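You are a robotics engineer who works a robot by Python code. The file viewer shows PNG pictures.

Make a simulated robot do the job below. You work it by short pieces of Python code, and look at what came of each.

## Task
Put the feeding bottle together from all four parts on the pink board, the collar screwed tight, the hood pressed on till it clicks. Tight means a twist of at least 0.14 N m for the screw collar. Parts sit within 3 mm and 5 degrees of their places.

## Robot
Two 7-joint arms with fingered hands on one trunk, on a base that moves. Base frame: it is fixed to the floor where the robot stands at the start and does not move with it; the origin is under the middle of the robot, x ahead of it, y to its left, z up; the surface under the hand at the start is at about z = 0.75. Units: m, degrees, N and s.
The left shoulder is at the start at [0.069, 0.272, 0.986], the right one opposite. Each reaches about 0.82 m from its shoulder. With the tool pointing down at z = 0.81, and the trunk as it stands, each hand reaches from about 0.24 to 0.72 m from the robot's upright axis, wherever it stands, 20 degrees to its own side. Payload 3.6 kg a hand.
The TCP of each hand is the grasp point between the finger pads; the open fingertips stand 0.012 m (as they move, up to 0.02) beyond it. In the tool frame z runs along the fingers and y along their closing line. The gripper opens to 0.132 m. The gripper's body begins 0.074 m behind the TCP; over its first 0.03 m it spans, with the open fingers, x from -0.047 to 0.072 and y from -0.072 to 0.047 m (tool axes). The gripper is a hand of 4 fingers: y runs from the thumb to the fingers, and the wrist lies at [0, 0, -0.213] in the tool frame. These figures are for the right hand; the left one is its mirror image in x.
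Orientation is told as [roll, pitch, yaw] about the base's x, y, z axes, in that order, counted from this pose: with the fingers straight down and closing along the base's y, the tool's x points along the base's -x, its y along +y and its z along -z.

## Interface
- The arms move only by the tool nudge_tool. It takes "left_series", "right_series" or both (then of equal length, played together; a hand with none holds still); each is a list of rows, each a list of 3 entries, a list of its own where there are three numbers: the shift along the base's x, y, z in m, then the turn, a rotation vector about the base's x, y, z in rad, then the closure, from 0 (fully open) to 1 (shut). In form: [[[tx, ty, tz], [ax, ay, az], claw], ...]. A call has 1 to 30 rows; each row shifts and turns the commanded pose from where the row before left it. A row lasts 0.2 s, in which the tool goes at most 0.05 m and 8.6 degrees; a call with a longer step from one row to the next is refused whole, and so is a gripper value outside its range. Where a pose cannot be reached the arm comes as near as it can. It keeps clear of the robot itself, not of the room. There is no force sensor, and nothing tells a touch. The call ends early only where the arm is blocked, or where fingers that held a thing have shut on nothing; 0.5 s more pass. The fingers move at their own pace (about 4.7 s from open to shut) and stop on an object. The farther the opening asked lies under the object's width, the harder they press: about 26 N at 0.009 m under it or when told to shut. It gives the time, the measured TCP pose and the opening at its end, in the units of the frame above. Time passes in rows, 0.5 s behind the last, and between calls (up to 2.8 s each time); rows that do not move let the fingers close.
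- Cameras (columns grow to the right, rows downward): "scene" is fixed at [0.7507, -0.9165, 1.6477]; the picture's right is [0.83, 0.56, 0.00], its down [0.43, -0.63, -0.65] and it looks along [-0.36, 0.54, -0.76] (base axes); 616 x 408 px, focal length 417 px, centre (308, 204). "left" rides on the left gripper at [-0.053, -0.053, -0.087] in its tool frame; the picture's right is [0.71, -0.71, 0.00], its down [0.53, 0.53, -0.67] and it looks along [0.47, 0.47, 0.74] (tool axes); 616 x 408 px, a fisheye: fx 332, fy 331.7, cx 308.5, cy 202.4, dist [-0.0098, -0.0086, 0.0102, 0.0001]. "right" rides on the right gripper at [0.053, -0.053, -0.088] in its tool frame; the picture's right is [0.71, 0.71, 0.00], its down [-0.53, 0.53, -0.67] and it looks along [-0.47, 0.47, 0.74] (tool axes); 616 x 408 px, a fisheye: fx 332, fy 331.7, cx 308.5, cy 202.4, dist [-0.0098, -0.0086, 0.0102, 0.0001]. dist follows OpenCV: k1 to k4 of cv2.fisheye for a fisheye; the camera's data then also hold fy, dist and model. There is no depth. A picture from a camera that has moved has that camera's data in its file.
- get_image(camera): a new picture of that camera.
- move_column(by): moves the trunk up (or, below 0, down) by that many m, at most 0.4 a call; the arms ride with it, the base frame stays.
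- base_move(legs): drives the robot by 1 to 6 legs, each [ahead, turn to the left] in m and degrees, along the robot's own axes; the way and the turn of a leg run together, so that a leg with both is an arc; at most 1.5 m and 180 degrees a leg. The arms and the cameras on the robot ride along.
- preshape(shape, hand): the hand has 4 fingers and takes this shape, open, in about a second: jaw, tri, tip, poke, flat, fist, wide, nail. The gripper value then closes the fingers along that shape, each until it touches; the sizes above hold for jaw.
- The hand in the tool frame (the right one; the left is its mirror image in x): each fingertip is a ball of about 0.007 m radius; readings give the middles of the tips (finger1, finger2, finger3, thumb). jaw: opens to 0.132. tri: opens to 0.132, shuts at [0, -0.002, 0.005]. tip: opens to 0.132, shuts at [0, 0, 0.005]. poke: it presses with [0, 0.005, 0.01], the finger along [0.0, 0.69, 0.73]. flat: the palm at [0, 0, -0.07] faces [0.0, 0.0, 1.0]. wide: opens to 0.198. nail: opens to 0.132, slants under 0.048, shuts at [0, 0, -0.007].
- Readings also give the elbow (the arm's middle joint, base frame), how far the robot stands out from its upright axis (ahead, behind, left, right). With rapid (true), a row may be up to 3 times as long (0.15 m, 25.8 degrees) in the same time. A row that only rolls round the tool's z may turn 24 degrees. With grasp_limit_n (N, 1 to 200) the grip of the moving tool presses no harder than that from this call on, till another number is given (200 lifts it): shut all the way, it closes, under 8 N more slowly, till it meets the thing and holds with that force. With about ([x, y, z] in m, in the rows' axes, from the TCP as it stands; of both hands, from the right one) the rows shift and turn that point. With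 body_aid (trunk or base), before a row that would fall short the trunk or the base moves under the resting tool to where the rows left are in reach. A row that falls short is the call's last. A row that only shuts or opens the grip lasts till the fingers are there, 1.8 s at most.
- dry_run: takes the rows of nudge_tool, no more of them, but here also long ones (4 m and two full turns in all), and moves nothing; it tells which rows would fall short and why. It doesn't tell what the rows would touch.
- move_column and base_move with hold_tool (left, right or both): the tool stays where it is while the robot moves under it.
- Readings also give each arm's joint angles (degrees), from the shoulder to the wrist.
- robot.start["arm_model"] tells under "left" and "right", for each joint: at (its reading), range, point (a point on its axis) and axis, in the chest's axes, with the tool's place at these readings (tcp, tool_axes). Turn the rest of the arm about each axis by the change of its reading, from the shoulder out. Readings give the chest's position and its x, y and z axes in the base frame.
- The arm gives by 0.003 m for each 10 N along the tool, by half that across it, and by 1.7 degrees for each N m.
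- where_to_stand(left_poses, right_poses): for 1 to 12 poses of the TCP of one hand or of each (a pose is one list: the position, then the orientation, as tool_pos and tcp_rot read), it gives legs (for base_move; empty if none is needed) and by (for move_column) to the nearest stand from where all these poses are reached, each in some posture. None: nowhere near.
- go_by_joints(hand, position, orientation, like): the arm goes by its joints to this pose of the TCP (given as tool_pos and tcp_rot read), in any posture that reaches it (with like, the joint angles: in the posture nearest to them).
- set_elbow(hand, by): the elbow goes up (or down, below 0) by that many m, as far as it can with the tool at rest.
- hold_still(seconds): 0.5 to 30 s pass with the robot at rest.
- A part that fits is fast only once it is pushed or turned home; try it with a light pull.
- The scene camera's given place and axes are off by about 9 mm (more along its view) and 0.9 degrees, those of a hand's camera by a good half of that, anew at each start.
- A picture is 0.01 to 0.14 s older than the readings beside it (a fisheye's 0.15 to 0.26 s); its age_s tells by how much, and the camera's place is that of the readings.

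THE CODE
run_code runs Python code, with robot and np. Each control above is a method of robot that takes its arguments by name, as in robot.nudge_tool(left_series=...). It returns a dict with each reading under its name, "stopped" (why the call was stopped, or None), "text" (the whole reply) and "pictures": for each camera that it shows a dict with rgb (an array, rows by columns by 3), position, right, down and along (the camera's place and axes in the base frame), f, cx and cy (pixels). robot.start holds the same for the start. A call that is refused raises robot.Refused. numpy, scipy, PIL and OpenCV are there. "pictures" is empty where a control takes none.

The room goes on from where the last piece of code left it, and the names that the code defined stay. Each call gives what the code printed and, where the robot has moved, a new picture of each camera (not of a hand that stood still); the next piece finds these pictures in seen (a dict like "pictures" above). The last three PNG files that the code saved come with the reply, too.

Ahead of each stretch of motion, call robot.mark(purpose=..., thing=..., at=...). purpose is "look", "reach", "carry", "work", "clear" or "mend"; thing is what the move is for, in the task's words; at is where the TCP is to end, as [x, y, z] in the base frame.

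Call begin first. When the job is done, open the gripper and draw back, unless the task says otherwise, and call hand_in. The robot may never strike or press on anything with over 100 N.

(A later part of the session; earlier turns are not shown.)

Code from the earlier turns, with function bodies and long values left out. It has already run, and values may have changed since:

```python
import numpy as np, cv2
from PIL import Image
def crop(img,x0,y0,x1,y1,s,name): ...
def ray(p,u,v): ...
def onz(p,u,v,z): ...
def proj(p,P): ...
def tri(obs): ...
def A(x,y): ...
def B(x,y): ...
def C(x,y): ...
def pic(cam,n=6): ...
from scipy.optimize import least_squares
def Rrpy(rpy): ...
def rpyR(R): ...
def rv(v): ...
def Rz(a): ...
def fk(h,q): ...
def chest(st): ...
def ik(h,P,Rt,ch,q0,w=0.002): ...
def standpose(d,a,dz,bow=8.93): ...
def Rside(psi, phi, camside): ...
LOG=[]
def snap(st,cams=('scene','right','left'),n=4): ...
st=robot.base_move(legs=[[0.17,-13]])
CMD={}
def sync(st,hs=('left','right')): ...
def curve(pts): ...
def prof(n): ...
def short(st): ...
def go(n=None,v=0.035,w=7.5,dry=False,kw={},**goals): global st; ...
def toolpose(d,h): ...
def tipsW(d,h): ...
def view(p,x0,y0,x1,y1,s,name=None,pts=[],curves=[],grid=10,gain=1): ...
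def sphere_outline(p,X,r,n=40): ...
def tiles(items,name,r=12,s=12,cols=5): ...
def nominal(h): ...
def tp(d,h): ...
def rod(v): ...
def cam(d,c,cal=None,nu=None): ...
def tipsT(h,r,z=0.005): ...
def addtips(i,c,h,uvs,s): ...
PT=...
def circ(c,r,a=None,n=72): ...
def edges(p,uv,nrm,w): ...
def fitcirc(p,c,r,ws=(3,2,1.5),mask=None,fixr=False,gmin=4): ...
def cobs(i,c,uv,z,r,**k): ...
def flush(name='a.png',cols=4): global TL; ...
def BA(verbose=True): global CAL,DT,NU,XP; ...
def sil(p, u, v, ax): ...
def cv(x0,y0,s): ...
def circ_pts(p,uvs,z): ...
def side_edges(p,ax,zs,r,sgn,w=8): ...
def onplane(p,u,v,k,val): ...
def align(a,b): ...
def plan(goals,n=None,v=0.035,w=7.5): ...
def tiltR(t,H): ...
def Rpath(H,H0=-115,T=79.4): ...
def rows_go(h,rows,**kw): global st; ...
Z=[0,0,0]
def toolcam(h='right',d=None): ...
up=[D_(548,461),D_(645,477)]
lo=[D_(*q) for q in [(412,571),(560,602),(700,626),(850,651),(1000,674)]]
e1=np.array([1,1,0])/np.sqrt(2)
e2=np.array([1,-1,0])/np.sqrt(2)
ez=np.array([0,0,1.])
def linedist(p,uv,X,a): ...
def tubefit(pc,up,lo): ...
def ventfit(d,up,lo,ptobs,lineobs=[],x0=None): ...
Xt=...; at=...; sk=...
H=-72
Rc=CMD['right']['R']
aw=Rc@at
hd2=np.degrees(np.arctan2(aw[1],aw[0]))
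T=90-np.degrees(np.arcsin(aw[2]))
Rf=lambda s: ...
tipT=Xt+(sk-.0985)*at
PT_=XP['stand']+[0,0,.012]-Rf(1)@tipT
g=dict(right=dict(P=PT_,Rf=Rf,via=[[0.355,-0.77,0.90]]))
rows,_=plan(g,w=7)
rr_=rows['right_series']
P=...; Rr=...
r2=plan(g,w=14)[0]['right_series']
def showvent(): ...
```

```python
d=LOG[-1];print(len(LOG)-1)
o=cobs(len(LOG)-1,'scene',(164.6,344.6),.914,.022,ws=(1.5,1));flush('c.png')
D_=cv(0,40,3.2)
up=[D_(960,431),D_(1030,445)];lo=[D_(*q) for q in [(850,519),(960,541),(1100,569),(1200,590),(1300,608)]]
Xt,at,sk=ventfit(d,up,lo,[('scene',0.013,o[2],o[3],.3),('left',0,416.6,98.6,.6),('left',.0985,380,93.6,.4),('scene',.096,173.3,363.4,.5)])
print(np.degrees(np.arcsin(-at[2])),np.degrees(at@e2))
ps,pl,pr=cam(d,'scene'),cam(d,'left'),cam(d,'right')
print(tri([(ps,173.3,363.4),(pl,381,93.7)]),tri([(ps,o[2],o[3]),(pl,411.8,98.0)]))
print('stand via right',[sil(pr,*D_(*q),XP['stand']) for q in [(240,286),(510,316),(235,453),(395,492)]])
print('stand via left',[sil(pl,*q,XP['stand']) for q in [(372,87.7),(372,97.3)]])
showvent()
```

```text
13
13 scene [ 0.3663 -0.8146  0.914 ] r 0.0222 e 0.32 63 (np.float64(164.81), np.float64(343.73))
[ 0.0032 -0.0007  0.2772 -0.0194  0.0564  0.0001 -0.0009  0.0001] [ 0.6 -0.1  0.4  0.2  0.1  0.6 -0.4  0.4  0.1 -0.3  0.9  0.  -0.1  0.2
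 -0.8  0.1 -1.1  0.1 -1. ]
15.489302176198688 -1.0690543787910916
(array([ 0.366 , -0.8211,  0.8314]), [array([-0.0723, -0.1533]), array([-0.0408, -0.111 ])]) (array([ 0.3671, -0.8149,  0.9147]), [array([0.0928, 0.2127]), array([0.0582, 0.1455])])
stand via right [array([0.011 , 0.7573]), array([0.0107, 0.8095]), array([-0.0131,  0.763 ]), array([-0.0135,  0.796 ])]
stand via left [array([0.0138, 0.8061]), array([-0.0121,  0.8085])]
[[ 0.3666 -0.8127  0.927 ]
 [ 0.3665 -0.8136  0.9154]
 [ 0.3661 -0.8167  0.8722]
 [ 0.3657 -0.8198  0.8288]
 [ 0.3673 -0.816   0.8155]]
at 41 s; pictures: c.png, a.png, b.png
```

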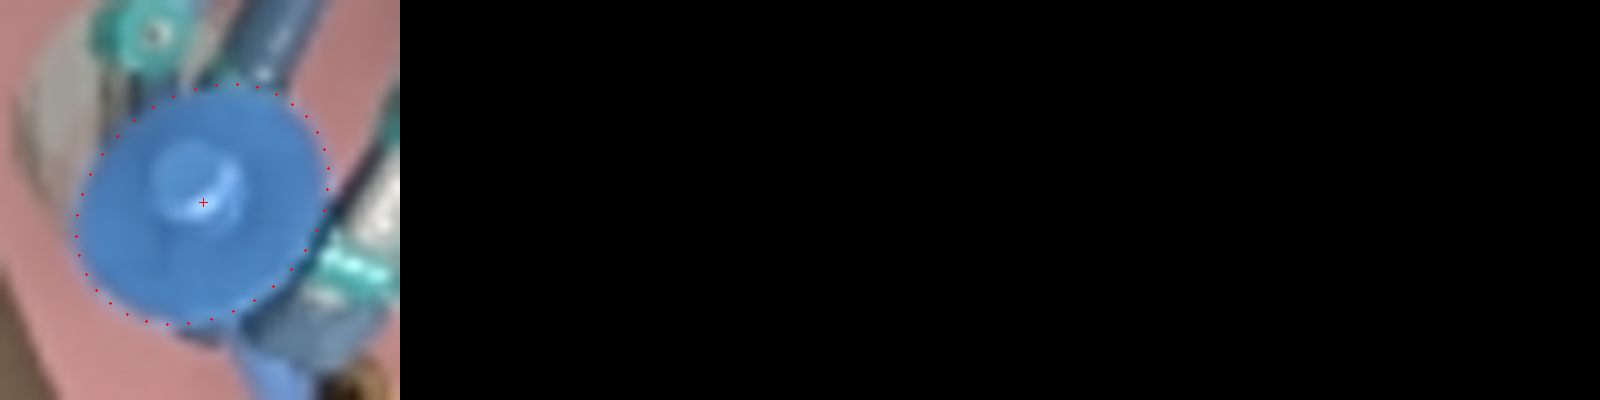

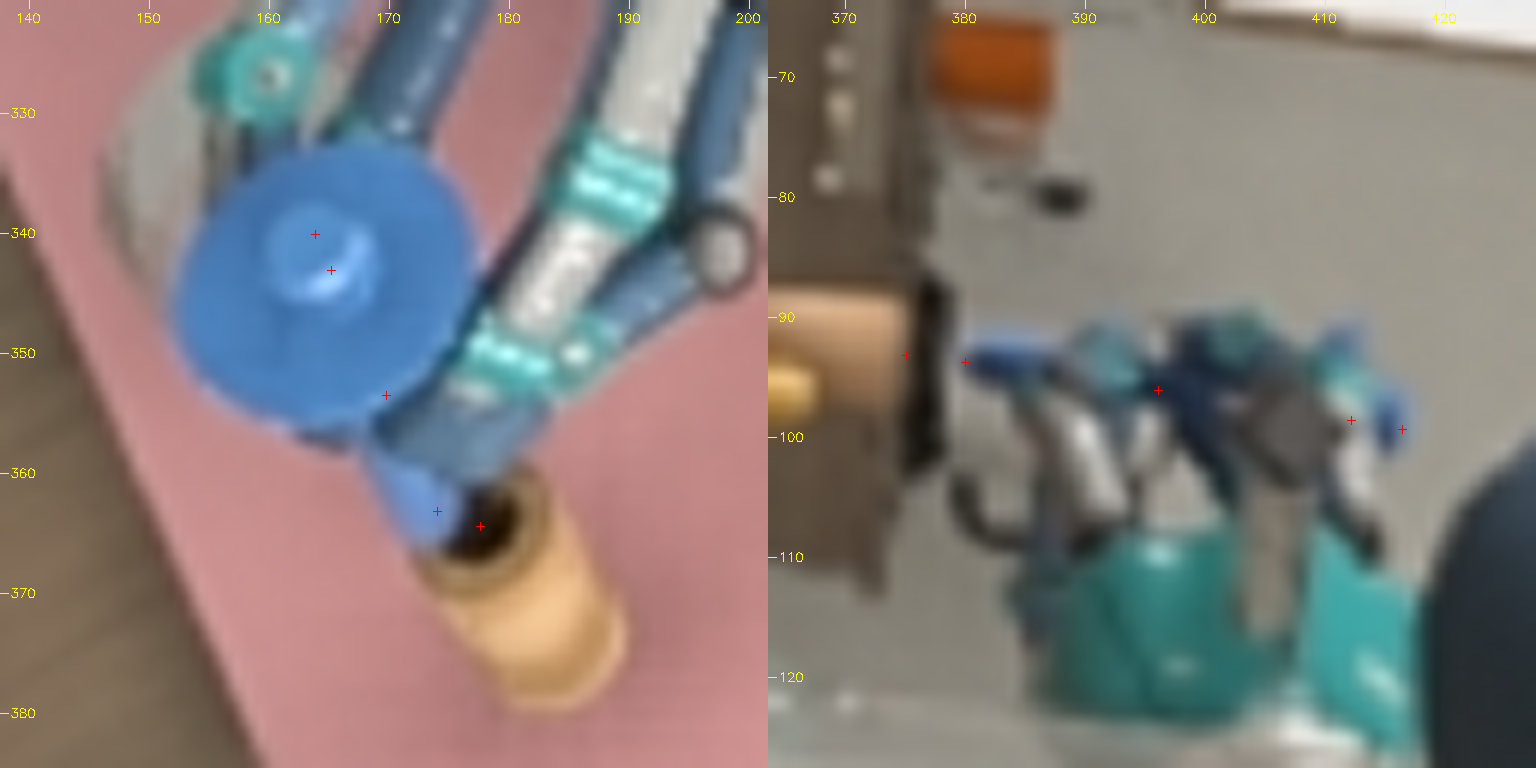

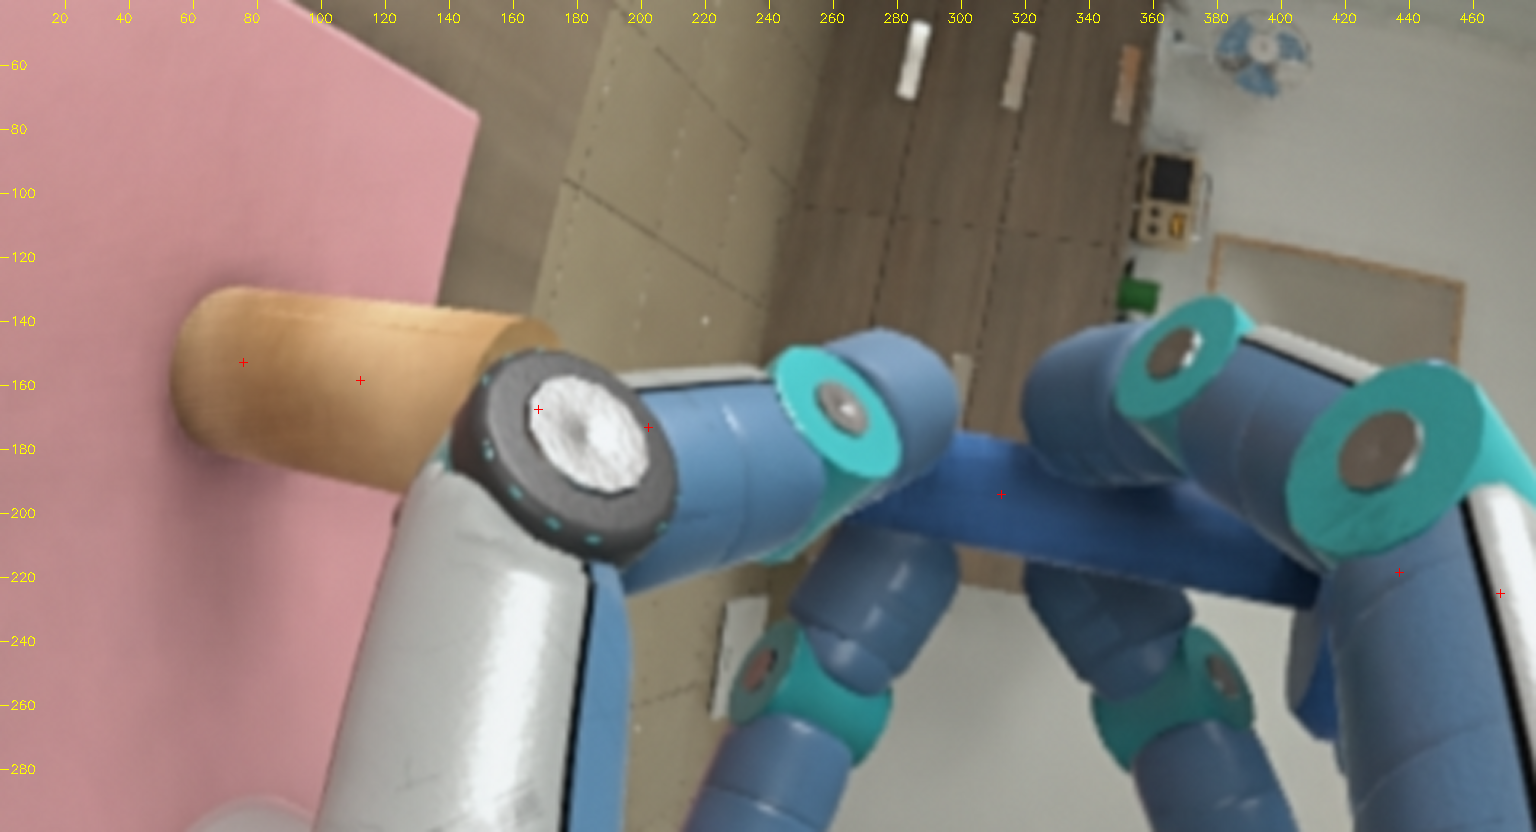

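```python
P_,R_=tp(d,'right');P_=P_+[0.0001,-0.001,0];tipT=Xt+(sk-.0985)*at
dRv=align(R_@at,np.array([0,0,1.]))
Pn=np.array([.3677,-.816,.8195])-dRv@R_@tipT;print(Pn-P_)
go(n=4,right=dict(P=CMD['right']['P']+Pn-P_,R=dRv@CMD['right']['R']),kw=dict(grasp_limit_n=6));snap(st);showvent()
```

```text
[ 0.0015  0.0017 -0.009 ]
stopped None clock 42.1
left [0.6338, -0.0642, 0.8083] [-73.7, 43.2, 11.2] w 0.0766 cmd [ 0.6344 -0.0649  0.806 ] 
  q [53.4, 37.1, -63.4, 77.5, -30.0, 32.8, -49.9] elb [0.4603, 0.3615, 0.9263] 
  tips [[-0.0439, -0.0002, 0.0057], [-0.0004, 0.0432, 0.0049], [0.0423, 0.0007, 0.005], [-0.0004, -0.0484, 0.0049]]
right [0.3685, -0.8127, 0.8616] [69.3, 42.1, -175.5] w 0.0178 cmd [ 0.3682 -0.8124  0.8616] 
  q [-2.3, 99.5, -34.2, 103.9, 1.7, -67.9, 172.7] elb [0.0846, -0.598, 1.106] 
  tips [[0.0139, 0.0001, 0.0043], [0.0007, 0.0154, 0.0038], [-0.0139, 0.0001, 0.0055], [-0.0002, -0.0136, 0.0046]]
[[ 0.3677 -0.8154  0.917 ]
 [ 0.3678 -0.8155  0.9053]
 [ 0.368  -0.8157  0.862 ]
 [ 0.3681 -0.8159  0.8185]
 [ 0.3673 -0.816   0.8155]]
at 42 s; pictures: scene, right, a.png, b.png
```

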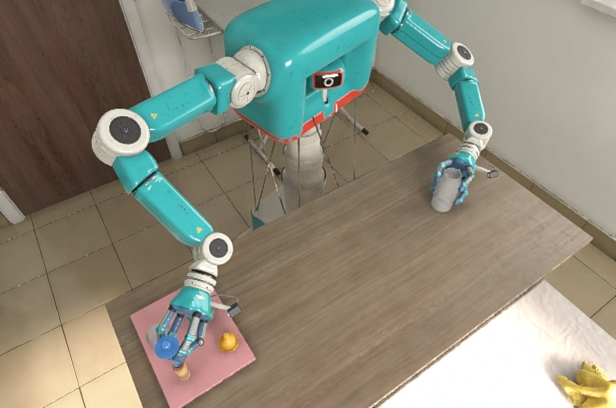

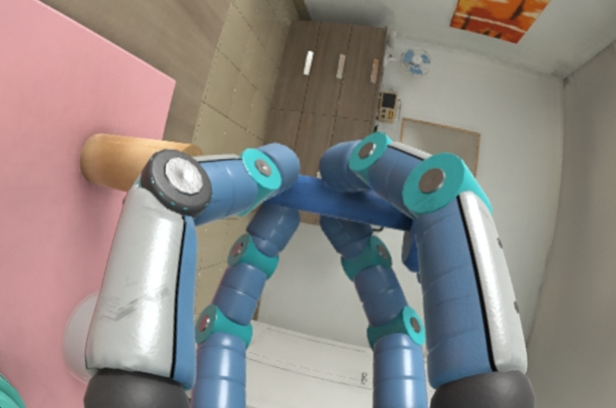

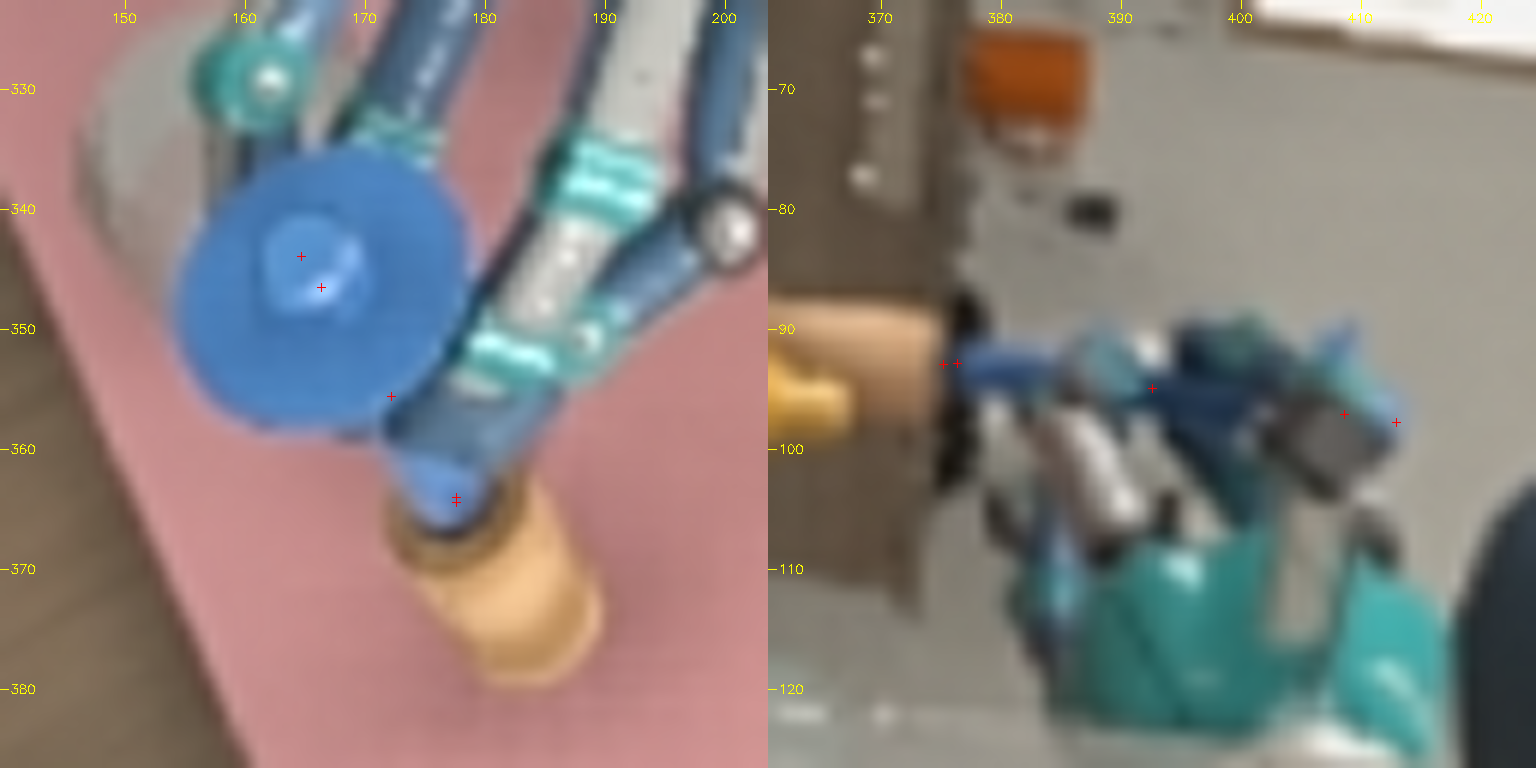

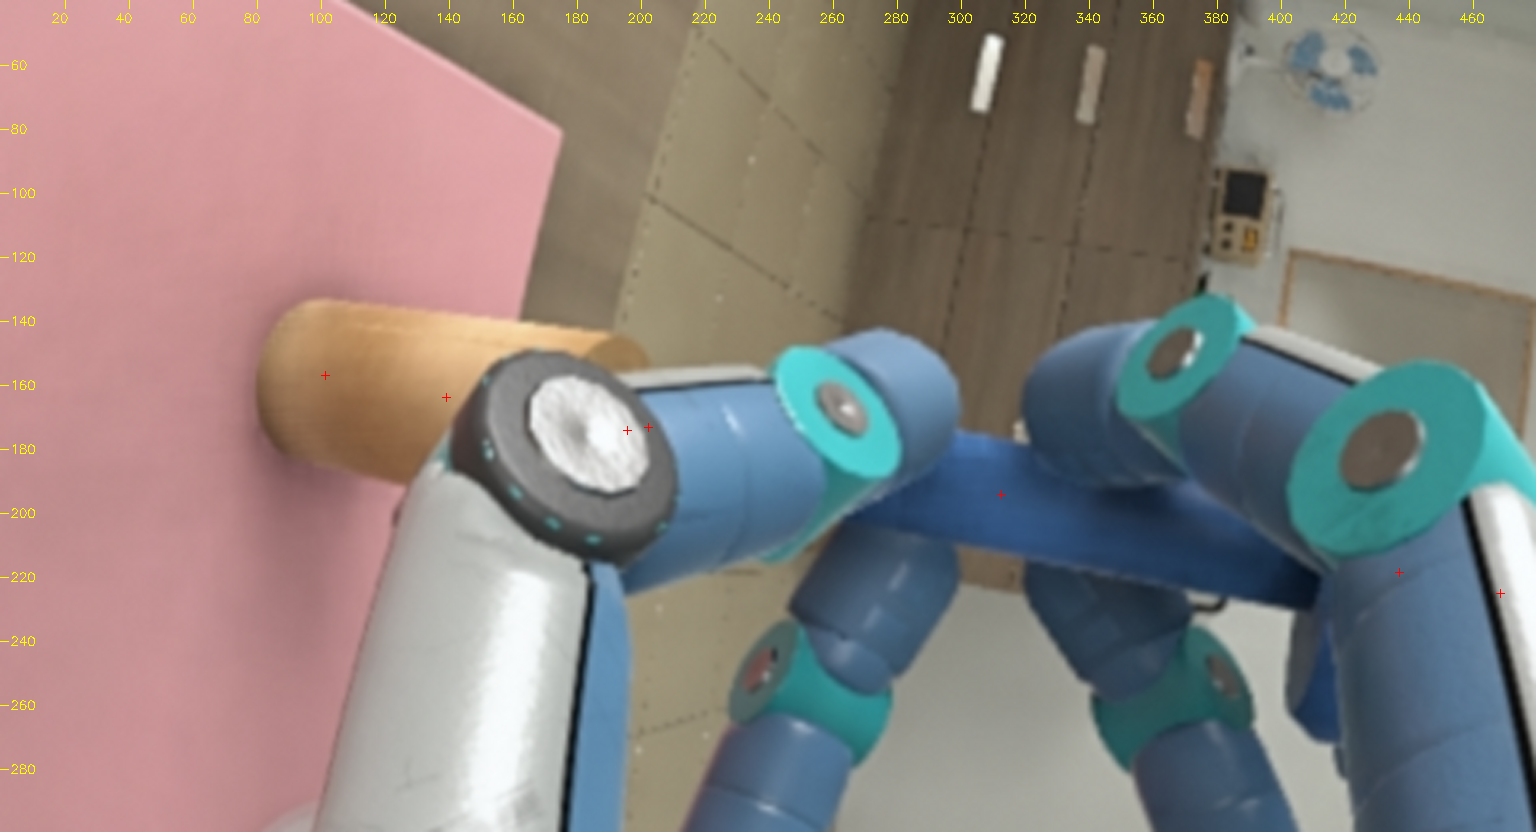

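```python
rows_go('right',[[[-.0004,.0007,-.002],Z,1]]+[[[0,0,-.0025],Z,1]]*4,grasp_limit_n=6);snap(st);showvent()
```

```text
stopped None clock 43.6
left [0.634, -0.0641, 0.8083] [-73.7, 43.2, 11.2] w 0.077 cmd [ 0.6344 -0.0649  0.806 ] 
  q [52.9, 36.5, -63.3, 76.5, -30.0, 33.3, -50.7] elb [0.4568, 0.3598, 0.9294] 
  tips [[-0.0439, -0.0002, 0.0057], [-0.0004, 0.0432, 0.0049], [0.0423, 0.0007, 0.005], [-0.0004, -0.0484, 0.0049]]
right [0.3648, -0.8109, 0.8502] [69.3, 42.1, -175.5] w 0.0193 cmd [ 0.3678 -0.8117  0.8496] 
  q [-4.4, 95.3, -31.1, 102.2, -0.9, -68.2, 170.6] elb [0.075, -0.5954, 1.0903] 
  tips [[0.0137, -0.0004, 0.0039], [0.0007, 0.0154, 0.0038], [-0.0139, 0.0001, 0.0055], [0.0003, -0.0139, 0.0039]]
[[ 0.3652 -0.8138  0.9058]
 [ 0.3653 -0.8139  0.8941]
 [ 0.3655 -0.8141  0.8508]
 [ 0.3657 -0.8143  0.8073]
 [ 0.3673 -0.816   0.8155]]
at 44 s; pictures: scene, right, a.png, b.png
```

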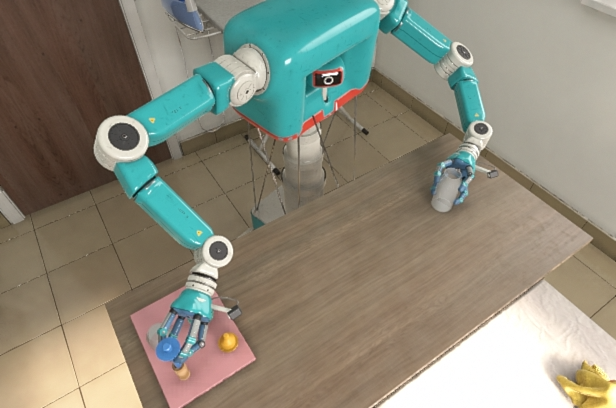

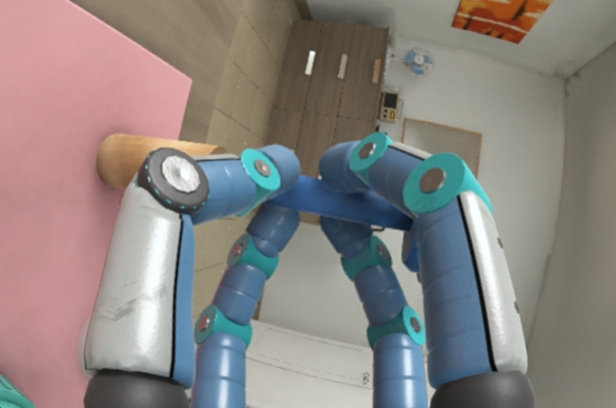

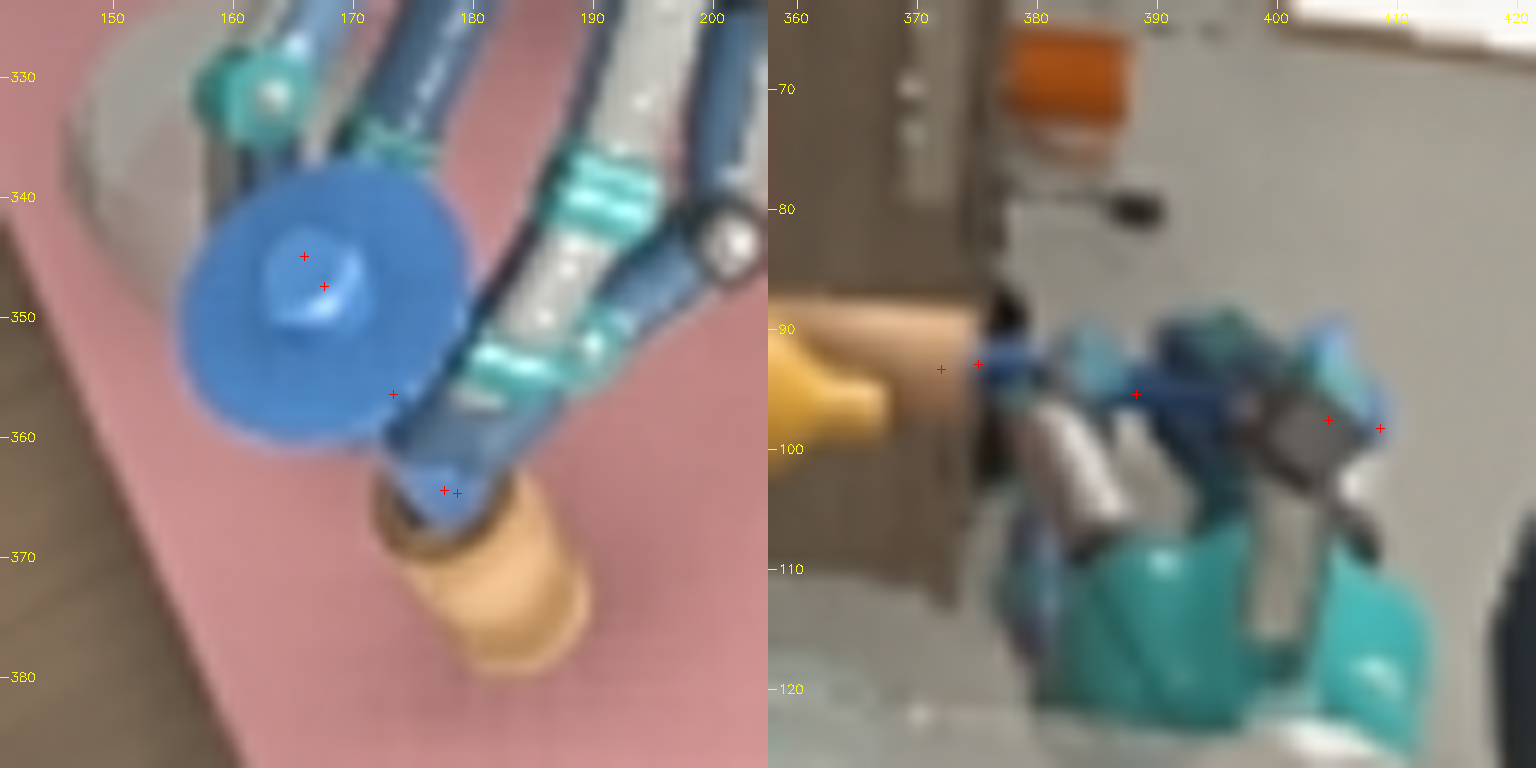

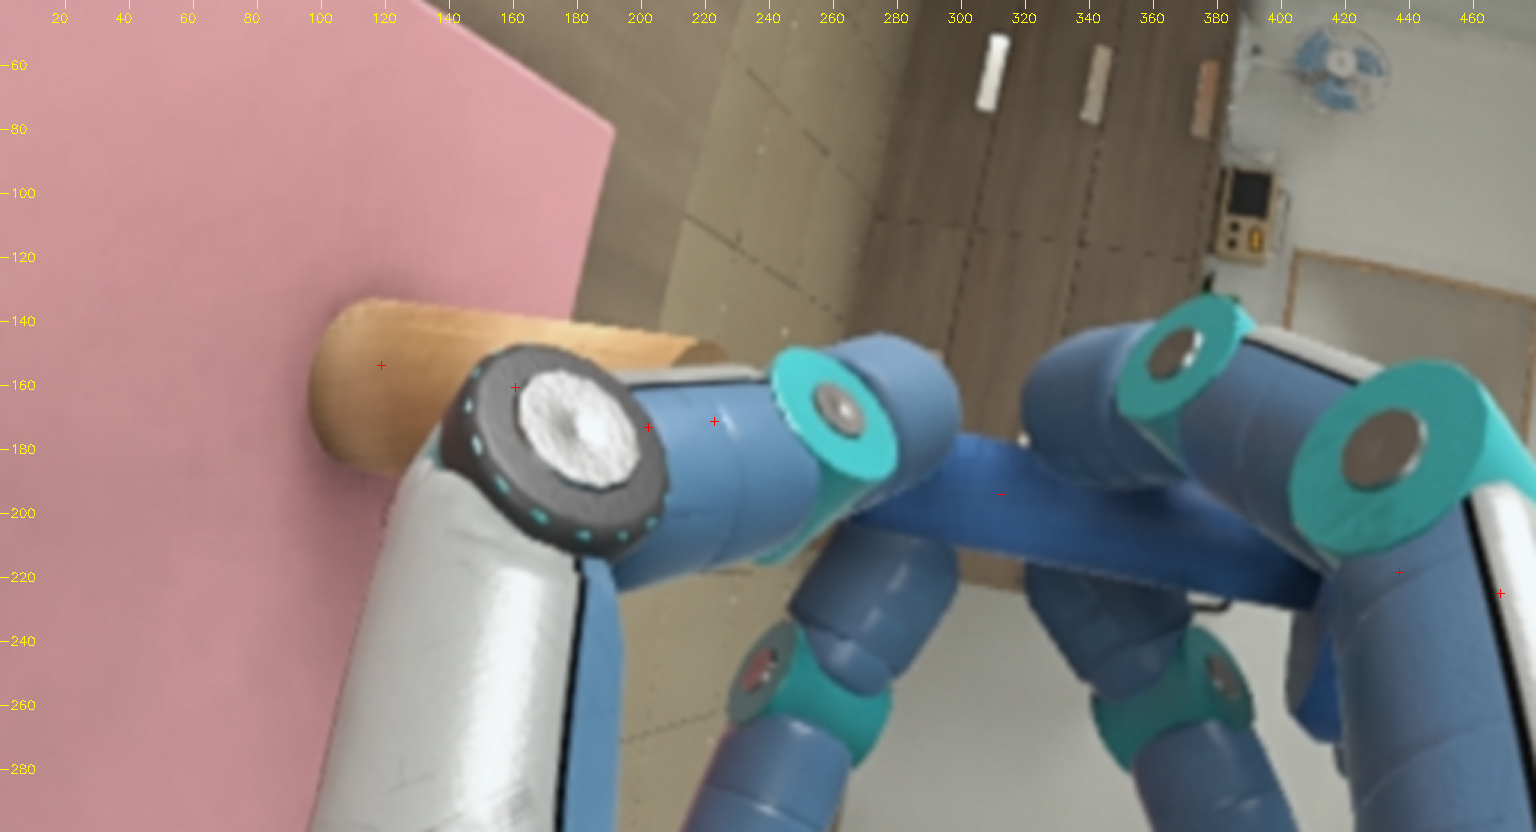

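```python
bk=-Rz(H)@np.array([1.,0,0])
rows_go('right',[[[.0001,-.0001,-.0027],Z,1]]*4+[[Z,Z,.773]],grasp_limit_n=6)
robot.mark(purpose='clear',thing='vent insert',at=[float(x) for x in CMD['right']['P']+bk*.045])
rows_go('right',[[bk*.005,Z,.773]]*5+[[bk*.01,Z,.773]]*2);snap(st);showvent()
```

```text
stopped None clock 45.7
left [0.634, -0.0642, 0.8083] [-73.8, 43.0, 11.2] w 0.077 cmd [ 0.6344 -0.0649  0.806 ] 
  q [53.3, 36.9, -63.4, 77.2, -30.0, 33.0, -50.2] elb [0.4591, 0.3618, 0.9264] 
  tips [[-0.0439, -0.0002, 0.0057], [-0.0004, 0.0432, 0.0049], [0.0423, 0.0007, 0.005], [-0.0004, -0.0484, 0.0049]]
right [0.3674, -0.811, 0.8385] [69.2, 42.3, -175.8] w 0.0297 cmd [ 0.3682 -0.8121  0.8388] 
  q [-9.3, 90.5, -22.9, 101.0, -3.0, -67.9, 165.9] elb [0.065, -0.5942, 1.0613] 
  tips [[0.0191, 0.0, 0.0048], [-0.0002, 0.0196, 0.0052], [-0.0199, 0.0002, 0.0044], [0.0004, -0.0186, 0.004]]
stopped None clock 47.6
left [0.6357, -0.0649, 0.8082] [-73.8, 43.0, 11.2] w 0.077 cmd [ 0.6344 -0.0649  0.806 ] 
  q [53.4, 37.0, -63.4, 77.4, -30.0, 32.9, -50.1] elb [0.4591, 0.3618, 0.9264] 
  tips [[-0.0439, -0.0002, 0.0057], [-0.0004, 0.0432, 0.0049], [0.0423, 0.0007, 0.005], [-0.0004, -0.0484, 0.0049]]
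right [0.3542, -0.7689, 0.8394] [69.3, 42.0, -175.7] w 0.0303 cmd [ 0.3543 -0.7693  0.8388] 
  q [-20.0, 82.8, -8.0, 110.4, -7.3, -75.1, 157.9] elb [0.0336, -0.5864, 1.0327] 
  tips [[0.0206, 0.0006, 0.0045], [-0.0001, 0.0206, 0.0054], [-0.0207, -0.0003, 0.005], [0.0003, -0.0204, 0.0052]]
[[ 0.3534 -0.7722  0.8951]
 [ 0.3535 -0.7723  0.8834]
 [ 0.3536 -0.7725  0.8401]
 [ 0.3538 -0.7727  0.7966]
 [ 0.3673 -0.816   0.8155]]
at 48 s; pictures: scene, right, a.png, b.png
```

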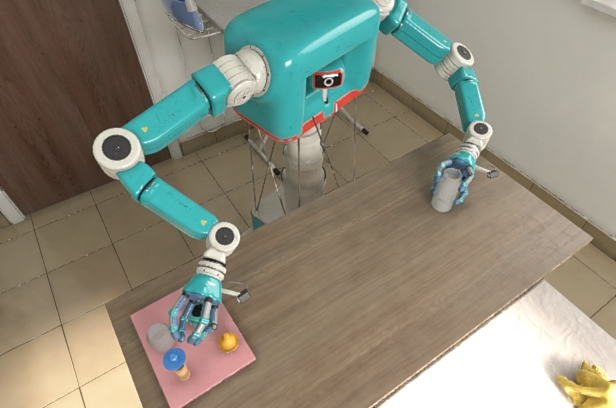

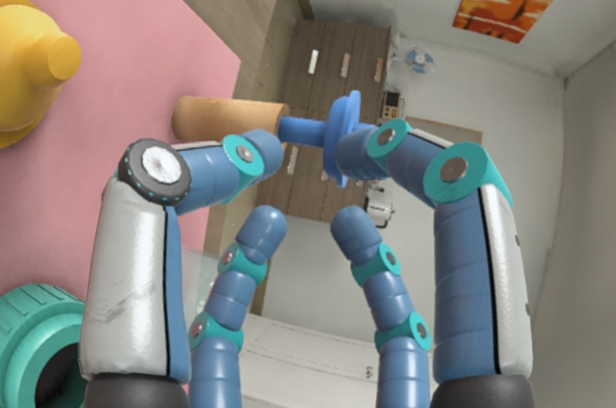

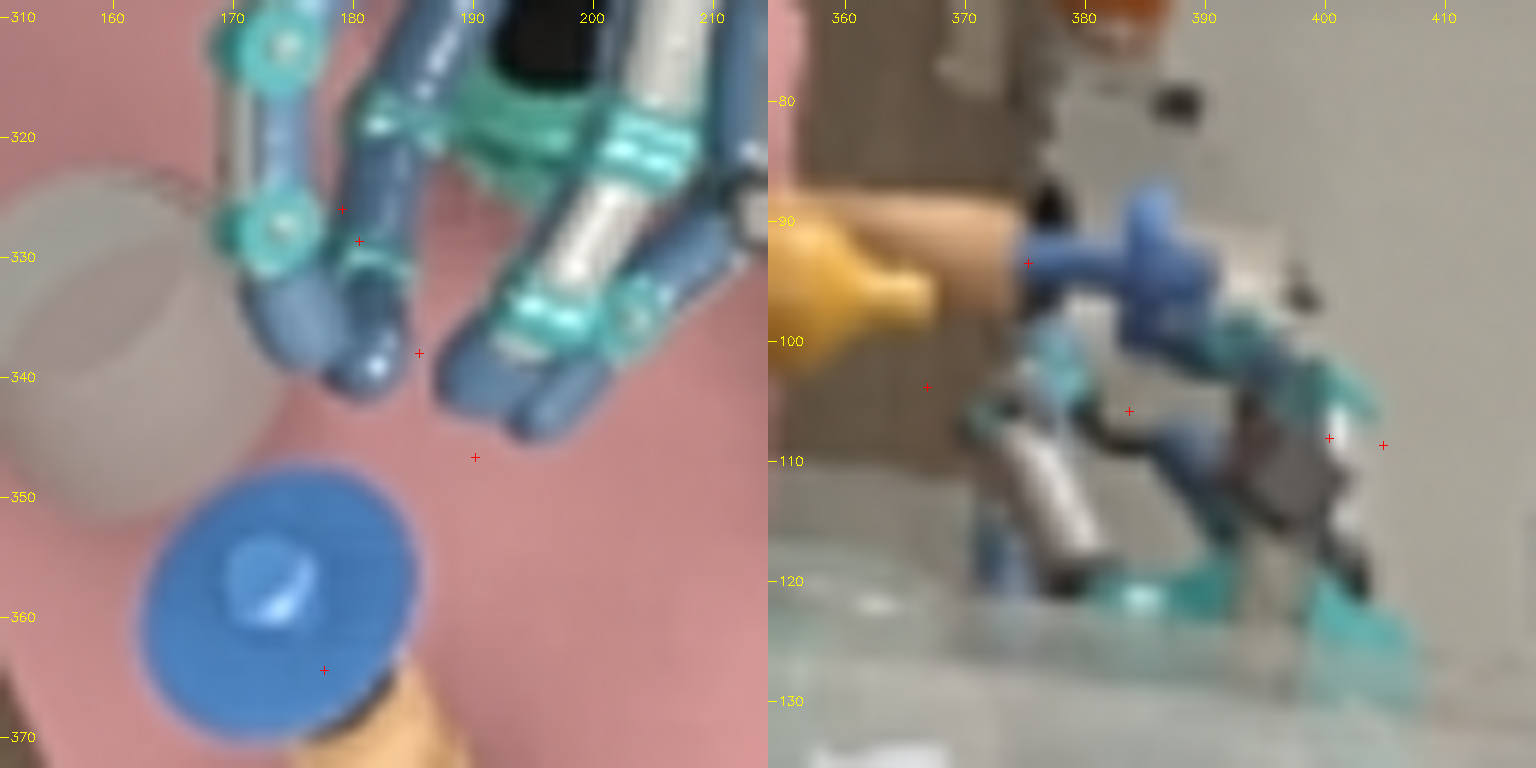

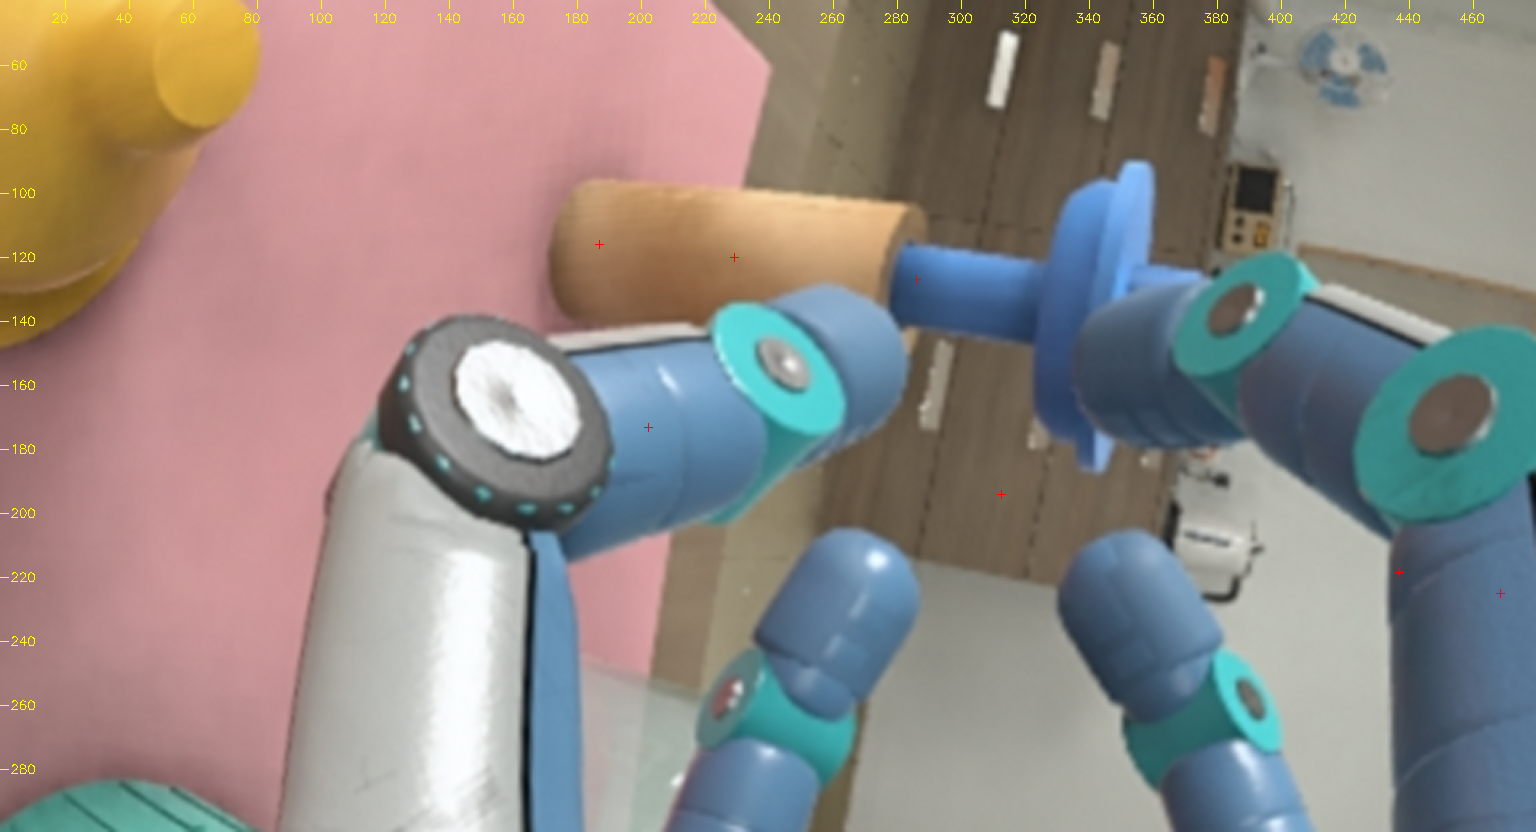

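```python
i=len(LOG)-1;print(i);D_=cv(0,40,3.2)
PT['c4']=[(8,'right',150.6,183.7),(13,'right',*D_(481,117),.7),(14,'right',*D_(564,130),.7),(15,'right',*D_(617,127),.7),(16,'right',*D_(772,68),.7)]
PT['disc2']=[cobs(16,'scene',(173.6,359),.8458,.022,ws=(1.5,1)),(16,'right',*D_(1115,315),.8)]
PT['stand'].append((16,'right',*D_(905,280),1.5))
BA();TL=[]
p=cam(LOG[16],'right',nu=NU[16,'right'])
for n,q in [('disc bot',(1122,161)),('disc top',(1152,164)),('disc bot',(1079,468)),('disc top',(1105,472)),('plug',(1110,179)),('plug',(1075,441)),('plug',(1085,183)),('plugb',(1040,415)),('tube',(960,251)),('tube',(960,334))]: print(n,sil(p,*D_(*q),XP['disc2']))
view(p,0,270,140,408,7,'a.png');view(LOG[5]['right'],420,0,520,60,12,'b.png');view(LOG[16]['left'],335,80,385,120,20,'c.png');
```

```text
16
16 scene [ 0.3671 -0.8159  0.8458] r 0.0218 e 0.05 70 (np.float64(173.77), np.float64(358.6))
tip 3 right right 3 [0.1155 2.4981]
tip 3 left left 0 [0.3838 2.7527]
c2 [ 0.1692 -0.7892  0.7588] [[0.4, -0.0], [-0.3, -0.1], [-0.3, 0.1]]
c3 [ 0.4702 -0.7065  0.7588] [[-0.0, -0.5], [-0.2, -0.2], [-0.3, 0.0], [0.4, 0.2], [-0.2, -0.0], [0.3, 0.5]]
c1 [ 0.2389 -0.613   0.7588] [[-0.1, -0.2], [0.2, -0.2]]
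t2 [0.5373 0.2468 0.7525] [[1.0, -0.3], [0.5, -0.1]]
t3 [1.0135 0.0437 0.7524] [[-0.3, -0.3], [0.0, 0.3], [-0.4, 0.4]]
t1 [ 0.0951 -0.8032  0.7525] [[0.2, 0.6], [0.4, 0.9]]
collar [ 0.3099 -0.6988  0.7825] [[0.1, -0.0], [-0.1, 0.0]]
disc [ 0.3674 -0.8163  0.8459] [[-0.1, 0.2], [-0.1, 0.3], [0.1, -0.2]]
teat [ 0.3864 -0.7125  0.7608] [[0.1, -0.0], [-0.0, 0.0]]
neck [ 0.6344 -0.0682  0.8763] [[0.4, 0.3], [0.6, 0.1], [-0.2, -0.4], [-0.2, 1.2]]
bot [ 0.6344 -0.0682  0.7545] [[-0.2, -0.4], [-0.2, -0.3], [-0.3, -0.5]]
knob [ 0.3678 -0.8163  0.8575] [[0.2, 0.3], [-0.1, -0.1]]
t4 [ 0.5669 -1.0032  0.7525] [[-0.4, -0.0], [0.5, -0.1]]
stand [ 0.3673 -0.816   0.8139] [[0.2, 0.3], [0.1, 0.3], [-0.0, -0.2], [0.2, 1.0]]
knob2 [ 0.3706 -0.677   0.7827] [[-0.0, 0.2], [0.2, -0.0], [-0.1, 0.4]]
tip2 [ 0.3328 -0.7614  0.7652] [[0.1, 0.0], [-0.2, -0.1]]
teat2 [ 0.3912 -0.7118  0.7976] [[0.5, -1.3], [-0.1, 0.2], [-0.1, 0.4], [-0.6, 0.8]]
collar2 [ 0.3064 -0.699   0.7817] [[0.1, 0.3], [-0.1, 0.0], [0.0, -0.0]]
c4 [ 0.3992 -0.8807  0.759 ] [[-0.3, -0.6], [0.1, 0.1], [0.2, 0.5], [0.2, -0.6], [-0.2, -0.7]]
disc2 [ 0.3672 -0.8158  0.8448] [[0.0, 0.0], [0.0, 0.0]]
tip offs [ 0.001  -0.0007] [0.0002 0.0007]
scene [-2.3656 -4.6086  0.4099] [0.5758 0.1952 0.2296] sd [1.7 1.5 1.9] [0.12 0.1  0.05]
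right [-2.824   2.5336  3.5307] [ 1.1503  0.1219 -0.0698] sd [0.3 0.4 0.8] [0.1  0.11 0.11]
left [-4.7049  2.0955  6.8175] [ 0.1046 -0.4636 -0.2176] sd [0.3 0.4 0.8] [0.08 0.08 0.13]
disc bot [0.0216 0.8429]
disc top [0.0218 0.847 ]
disc bot [-0.0221  0.8435]
disc top [-0.022   0.8472]
plug [0.0189 0.8415]
plug [-0.0184  0.8422]
plug [0.0179 0.8381]
plugb [-0.0157  0.8367]
tube [0.0058 0.8214]
tube [-0.0061  0.8231]
at 48 s; pictures: a.png, b.png, c.png
```

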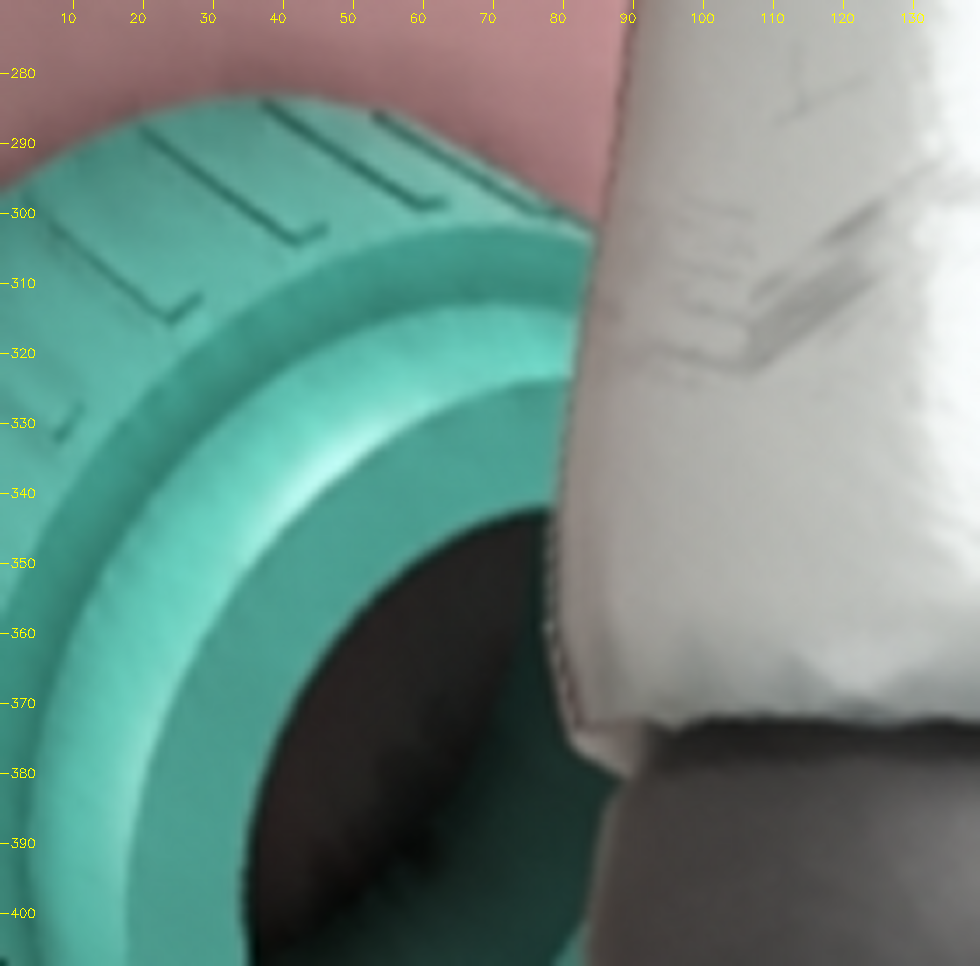

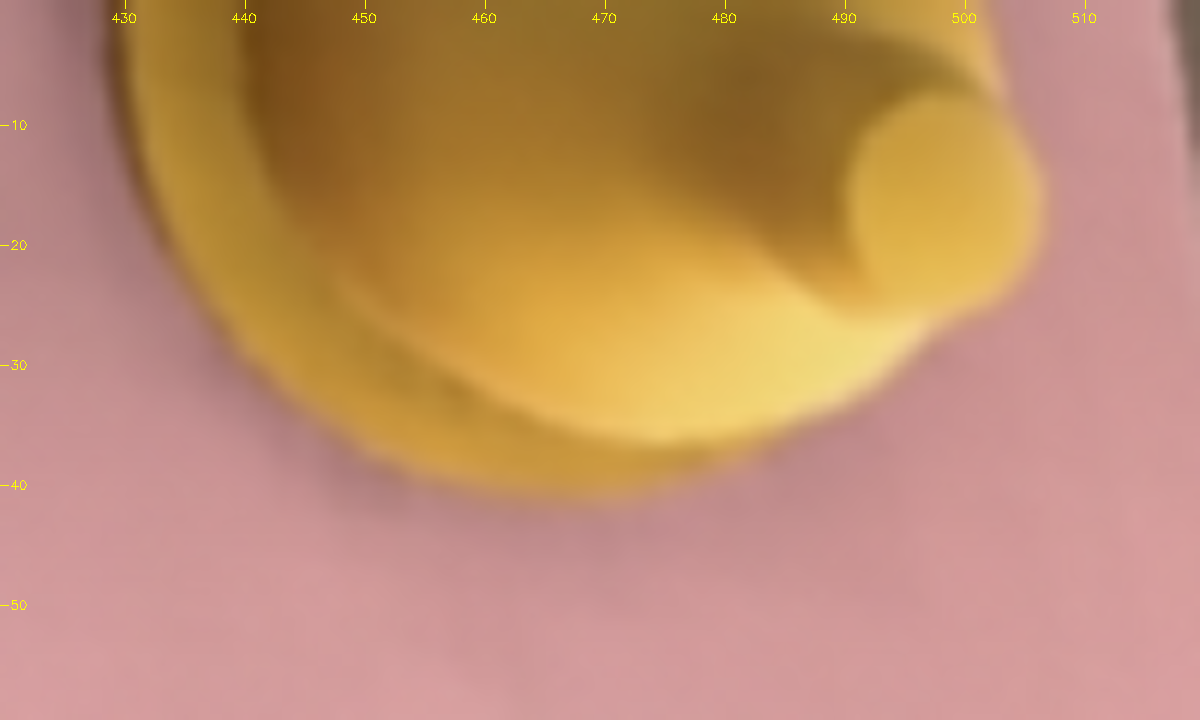

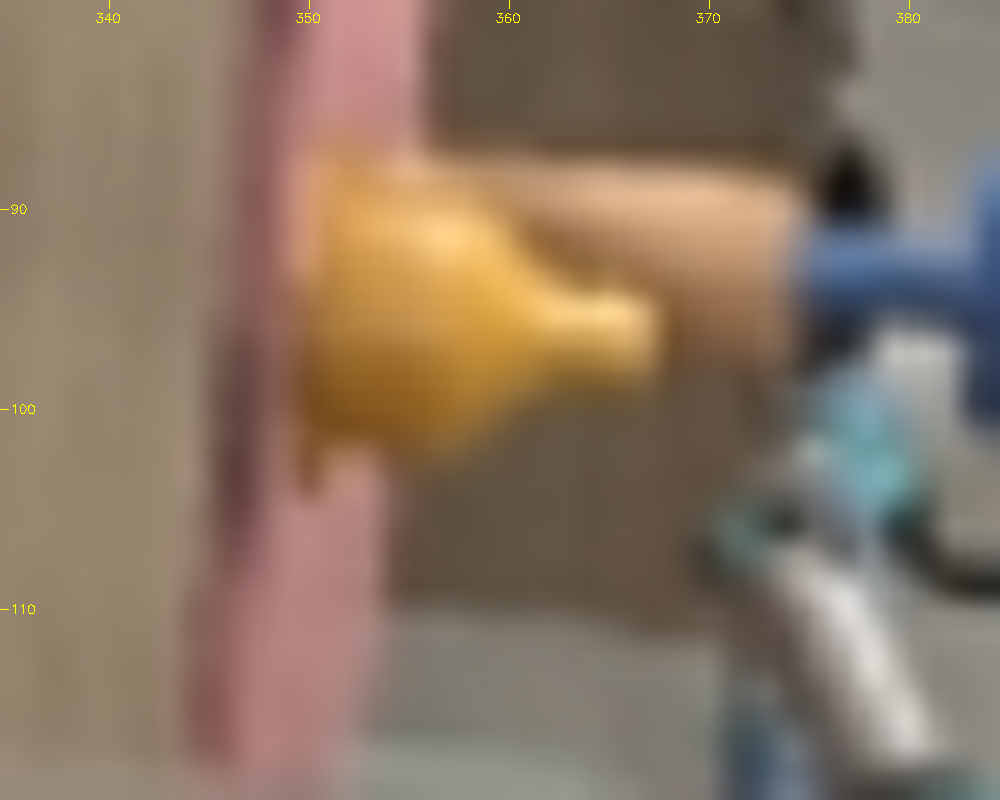

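```python
print(st['chest position'],st['trunk travel left (down, up)'])
Rc=CMD['right']['R'];zc=Rc[:,2];Hc=np.degrees(np.arctan2(zc[1],zc[0]));Tc=np.degrees(np.arccos(-zc[2]))
Rv=tiltR(Tc,Hc).T@Rc;y0=rpyR(Rv)[2];y0=y0-360 if y0>0 else y0;print(Hc,Tc,rpyR(Rv))
Rb=lambda s:tiltR(Tc*(1-s),Hc+(-115-Hc)*s)@Rrpy([0,0,y0+(-90-y0)*s])
g=dict(right=dict(P=[.3673,-.816,.878],Rf=Rb,c=0.56,via=[[0.35,-0.76,0.90],[0.36,-0.80,0.92]]))
go(dry=True,w=8.3,**g)
rr_=plan(g,w=8.3)[0]['right_series']
P=CMD['right']['P'].copy();Rr=CMD['right']['R'].copy()
for k,r in enumerate(rr_):
    P=P+r[0];Rr=rv(r[1])@Rr;tw=P+tipsT('right',.007+.066*(1-r[2]))@Rr.T
    if k%2==1: print(P,'cam',P+Rr@nominal('right')[0],np.linalg.norm(tw-XP['disc2'],axis=1).min().round(3))
```

```text
[0.1257, -0.0017, 1.0747] [-0.352, 0.324]
-71.57001080348418 74.55103603269293 [  0.       0.     154.2357]
23 rows right hand would fall short: row 20, 21, 22 (row 20: joint 1, 5 at its end (1 is at the shoulder); short by 0.006 m and 6.0 degrees; another posture of the arm reaches the last pose; with body_aid the robot looks for a place from which the rows are in reach)
right fingertips at the last pose, as now bent (base frame): [[0.367, -0.794, 0.873], [0.388, -0.815, 0.873], [0.367, -0.836, 0.873], [0.346, -0.815, 0.873]]
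[ 0.3539 -0.7686  0.8437] cam [ 0.4006 -0.6648  0.8626] 0.043
[ 0.3533 -0.7672  0.8551] cam [ 0.4014 -0.6631  0.8676] 0.048
[ 0.3526 -0.7664  0.8683] cam [ 0.3976 -0.6605  0.877 ] 0.054
[ 0.3523 -0.7667  0.8814] cam [ 0.39   -0.658   0.8913] 0.06
[ 0.3525 -0.7689  0.8944] cam [ 0.3802 -0.658   0.9109] 0.065
[ 0.3537 -0.7748  0.906 ] cam [ 0.3696 -0.664   0.9339] 0.07
[ 0.3566 -0.786   0.9118] cam [ 0.3594 -0.6788  0.9544] 0.07
[ 0.3601 -0.7977  0.9081] cam [ 0.349  -0.6988  0.9664] 0.064
[ 0.3632 -0.8061  0.8984] cam [ 0.3371 -0.7203  0.971 ] 0.056
[ 0.3656 -0.8123  0.887 ] cam [ 0.3242 -0.7439  0.9702] 0.049
[ 0.367  -0.8154  0.8795] cam [ 0.3158 -0.7596  0.9665] 0.046
at 48 s; pictures: scene
```

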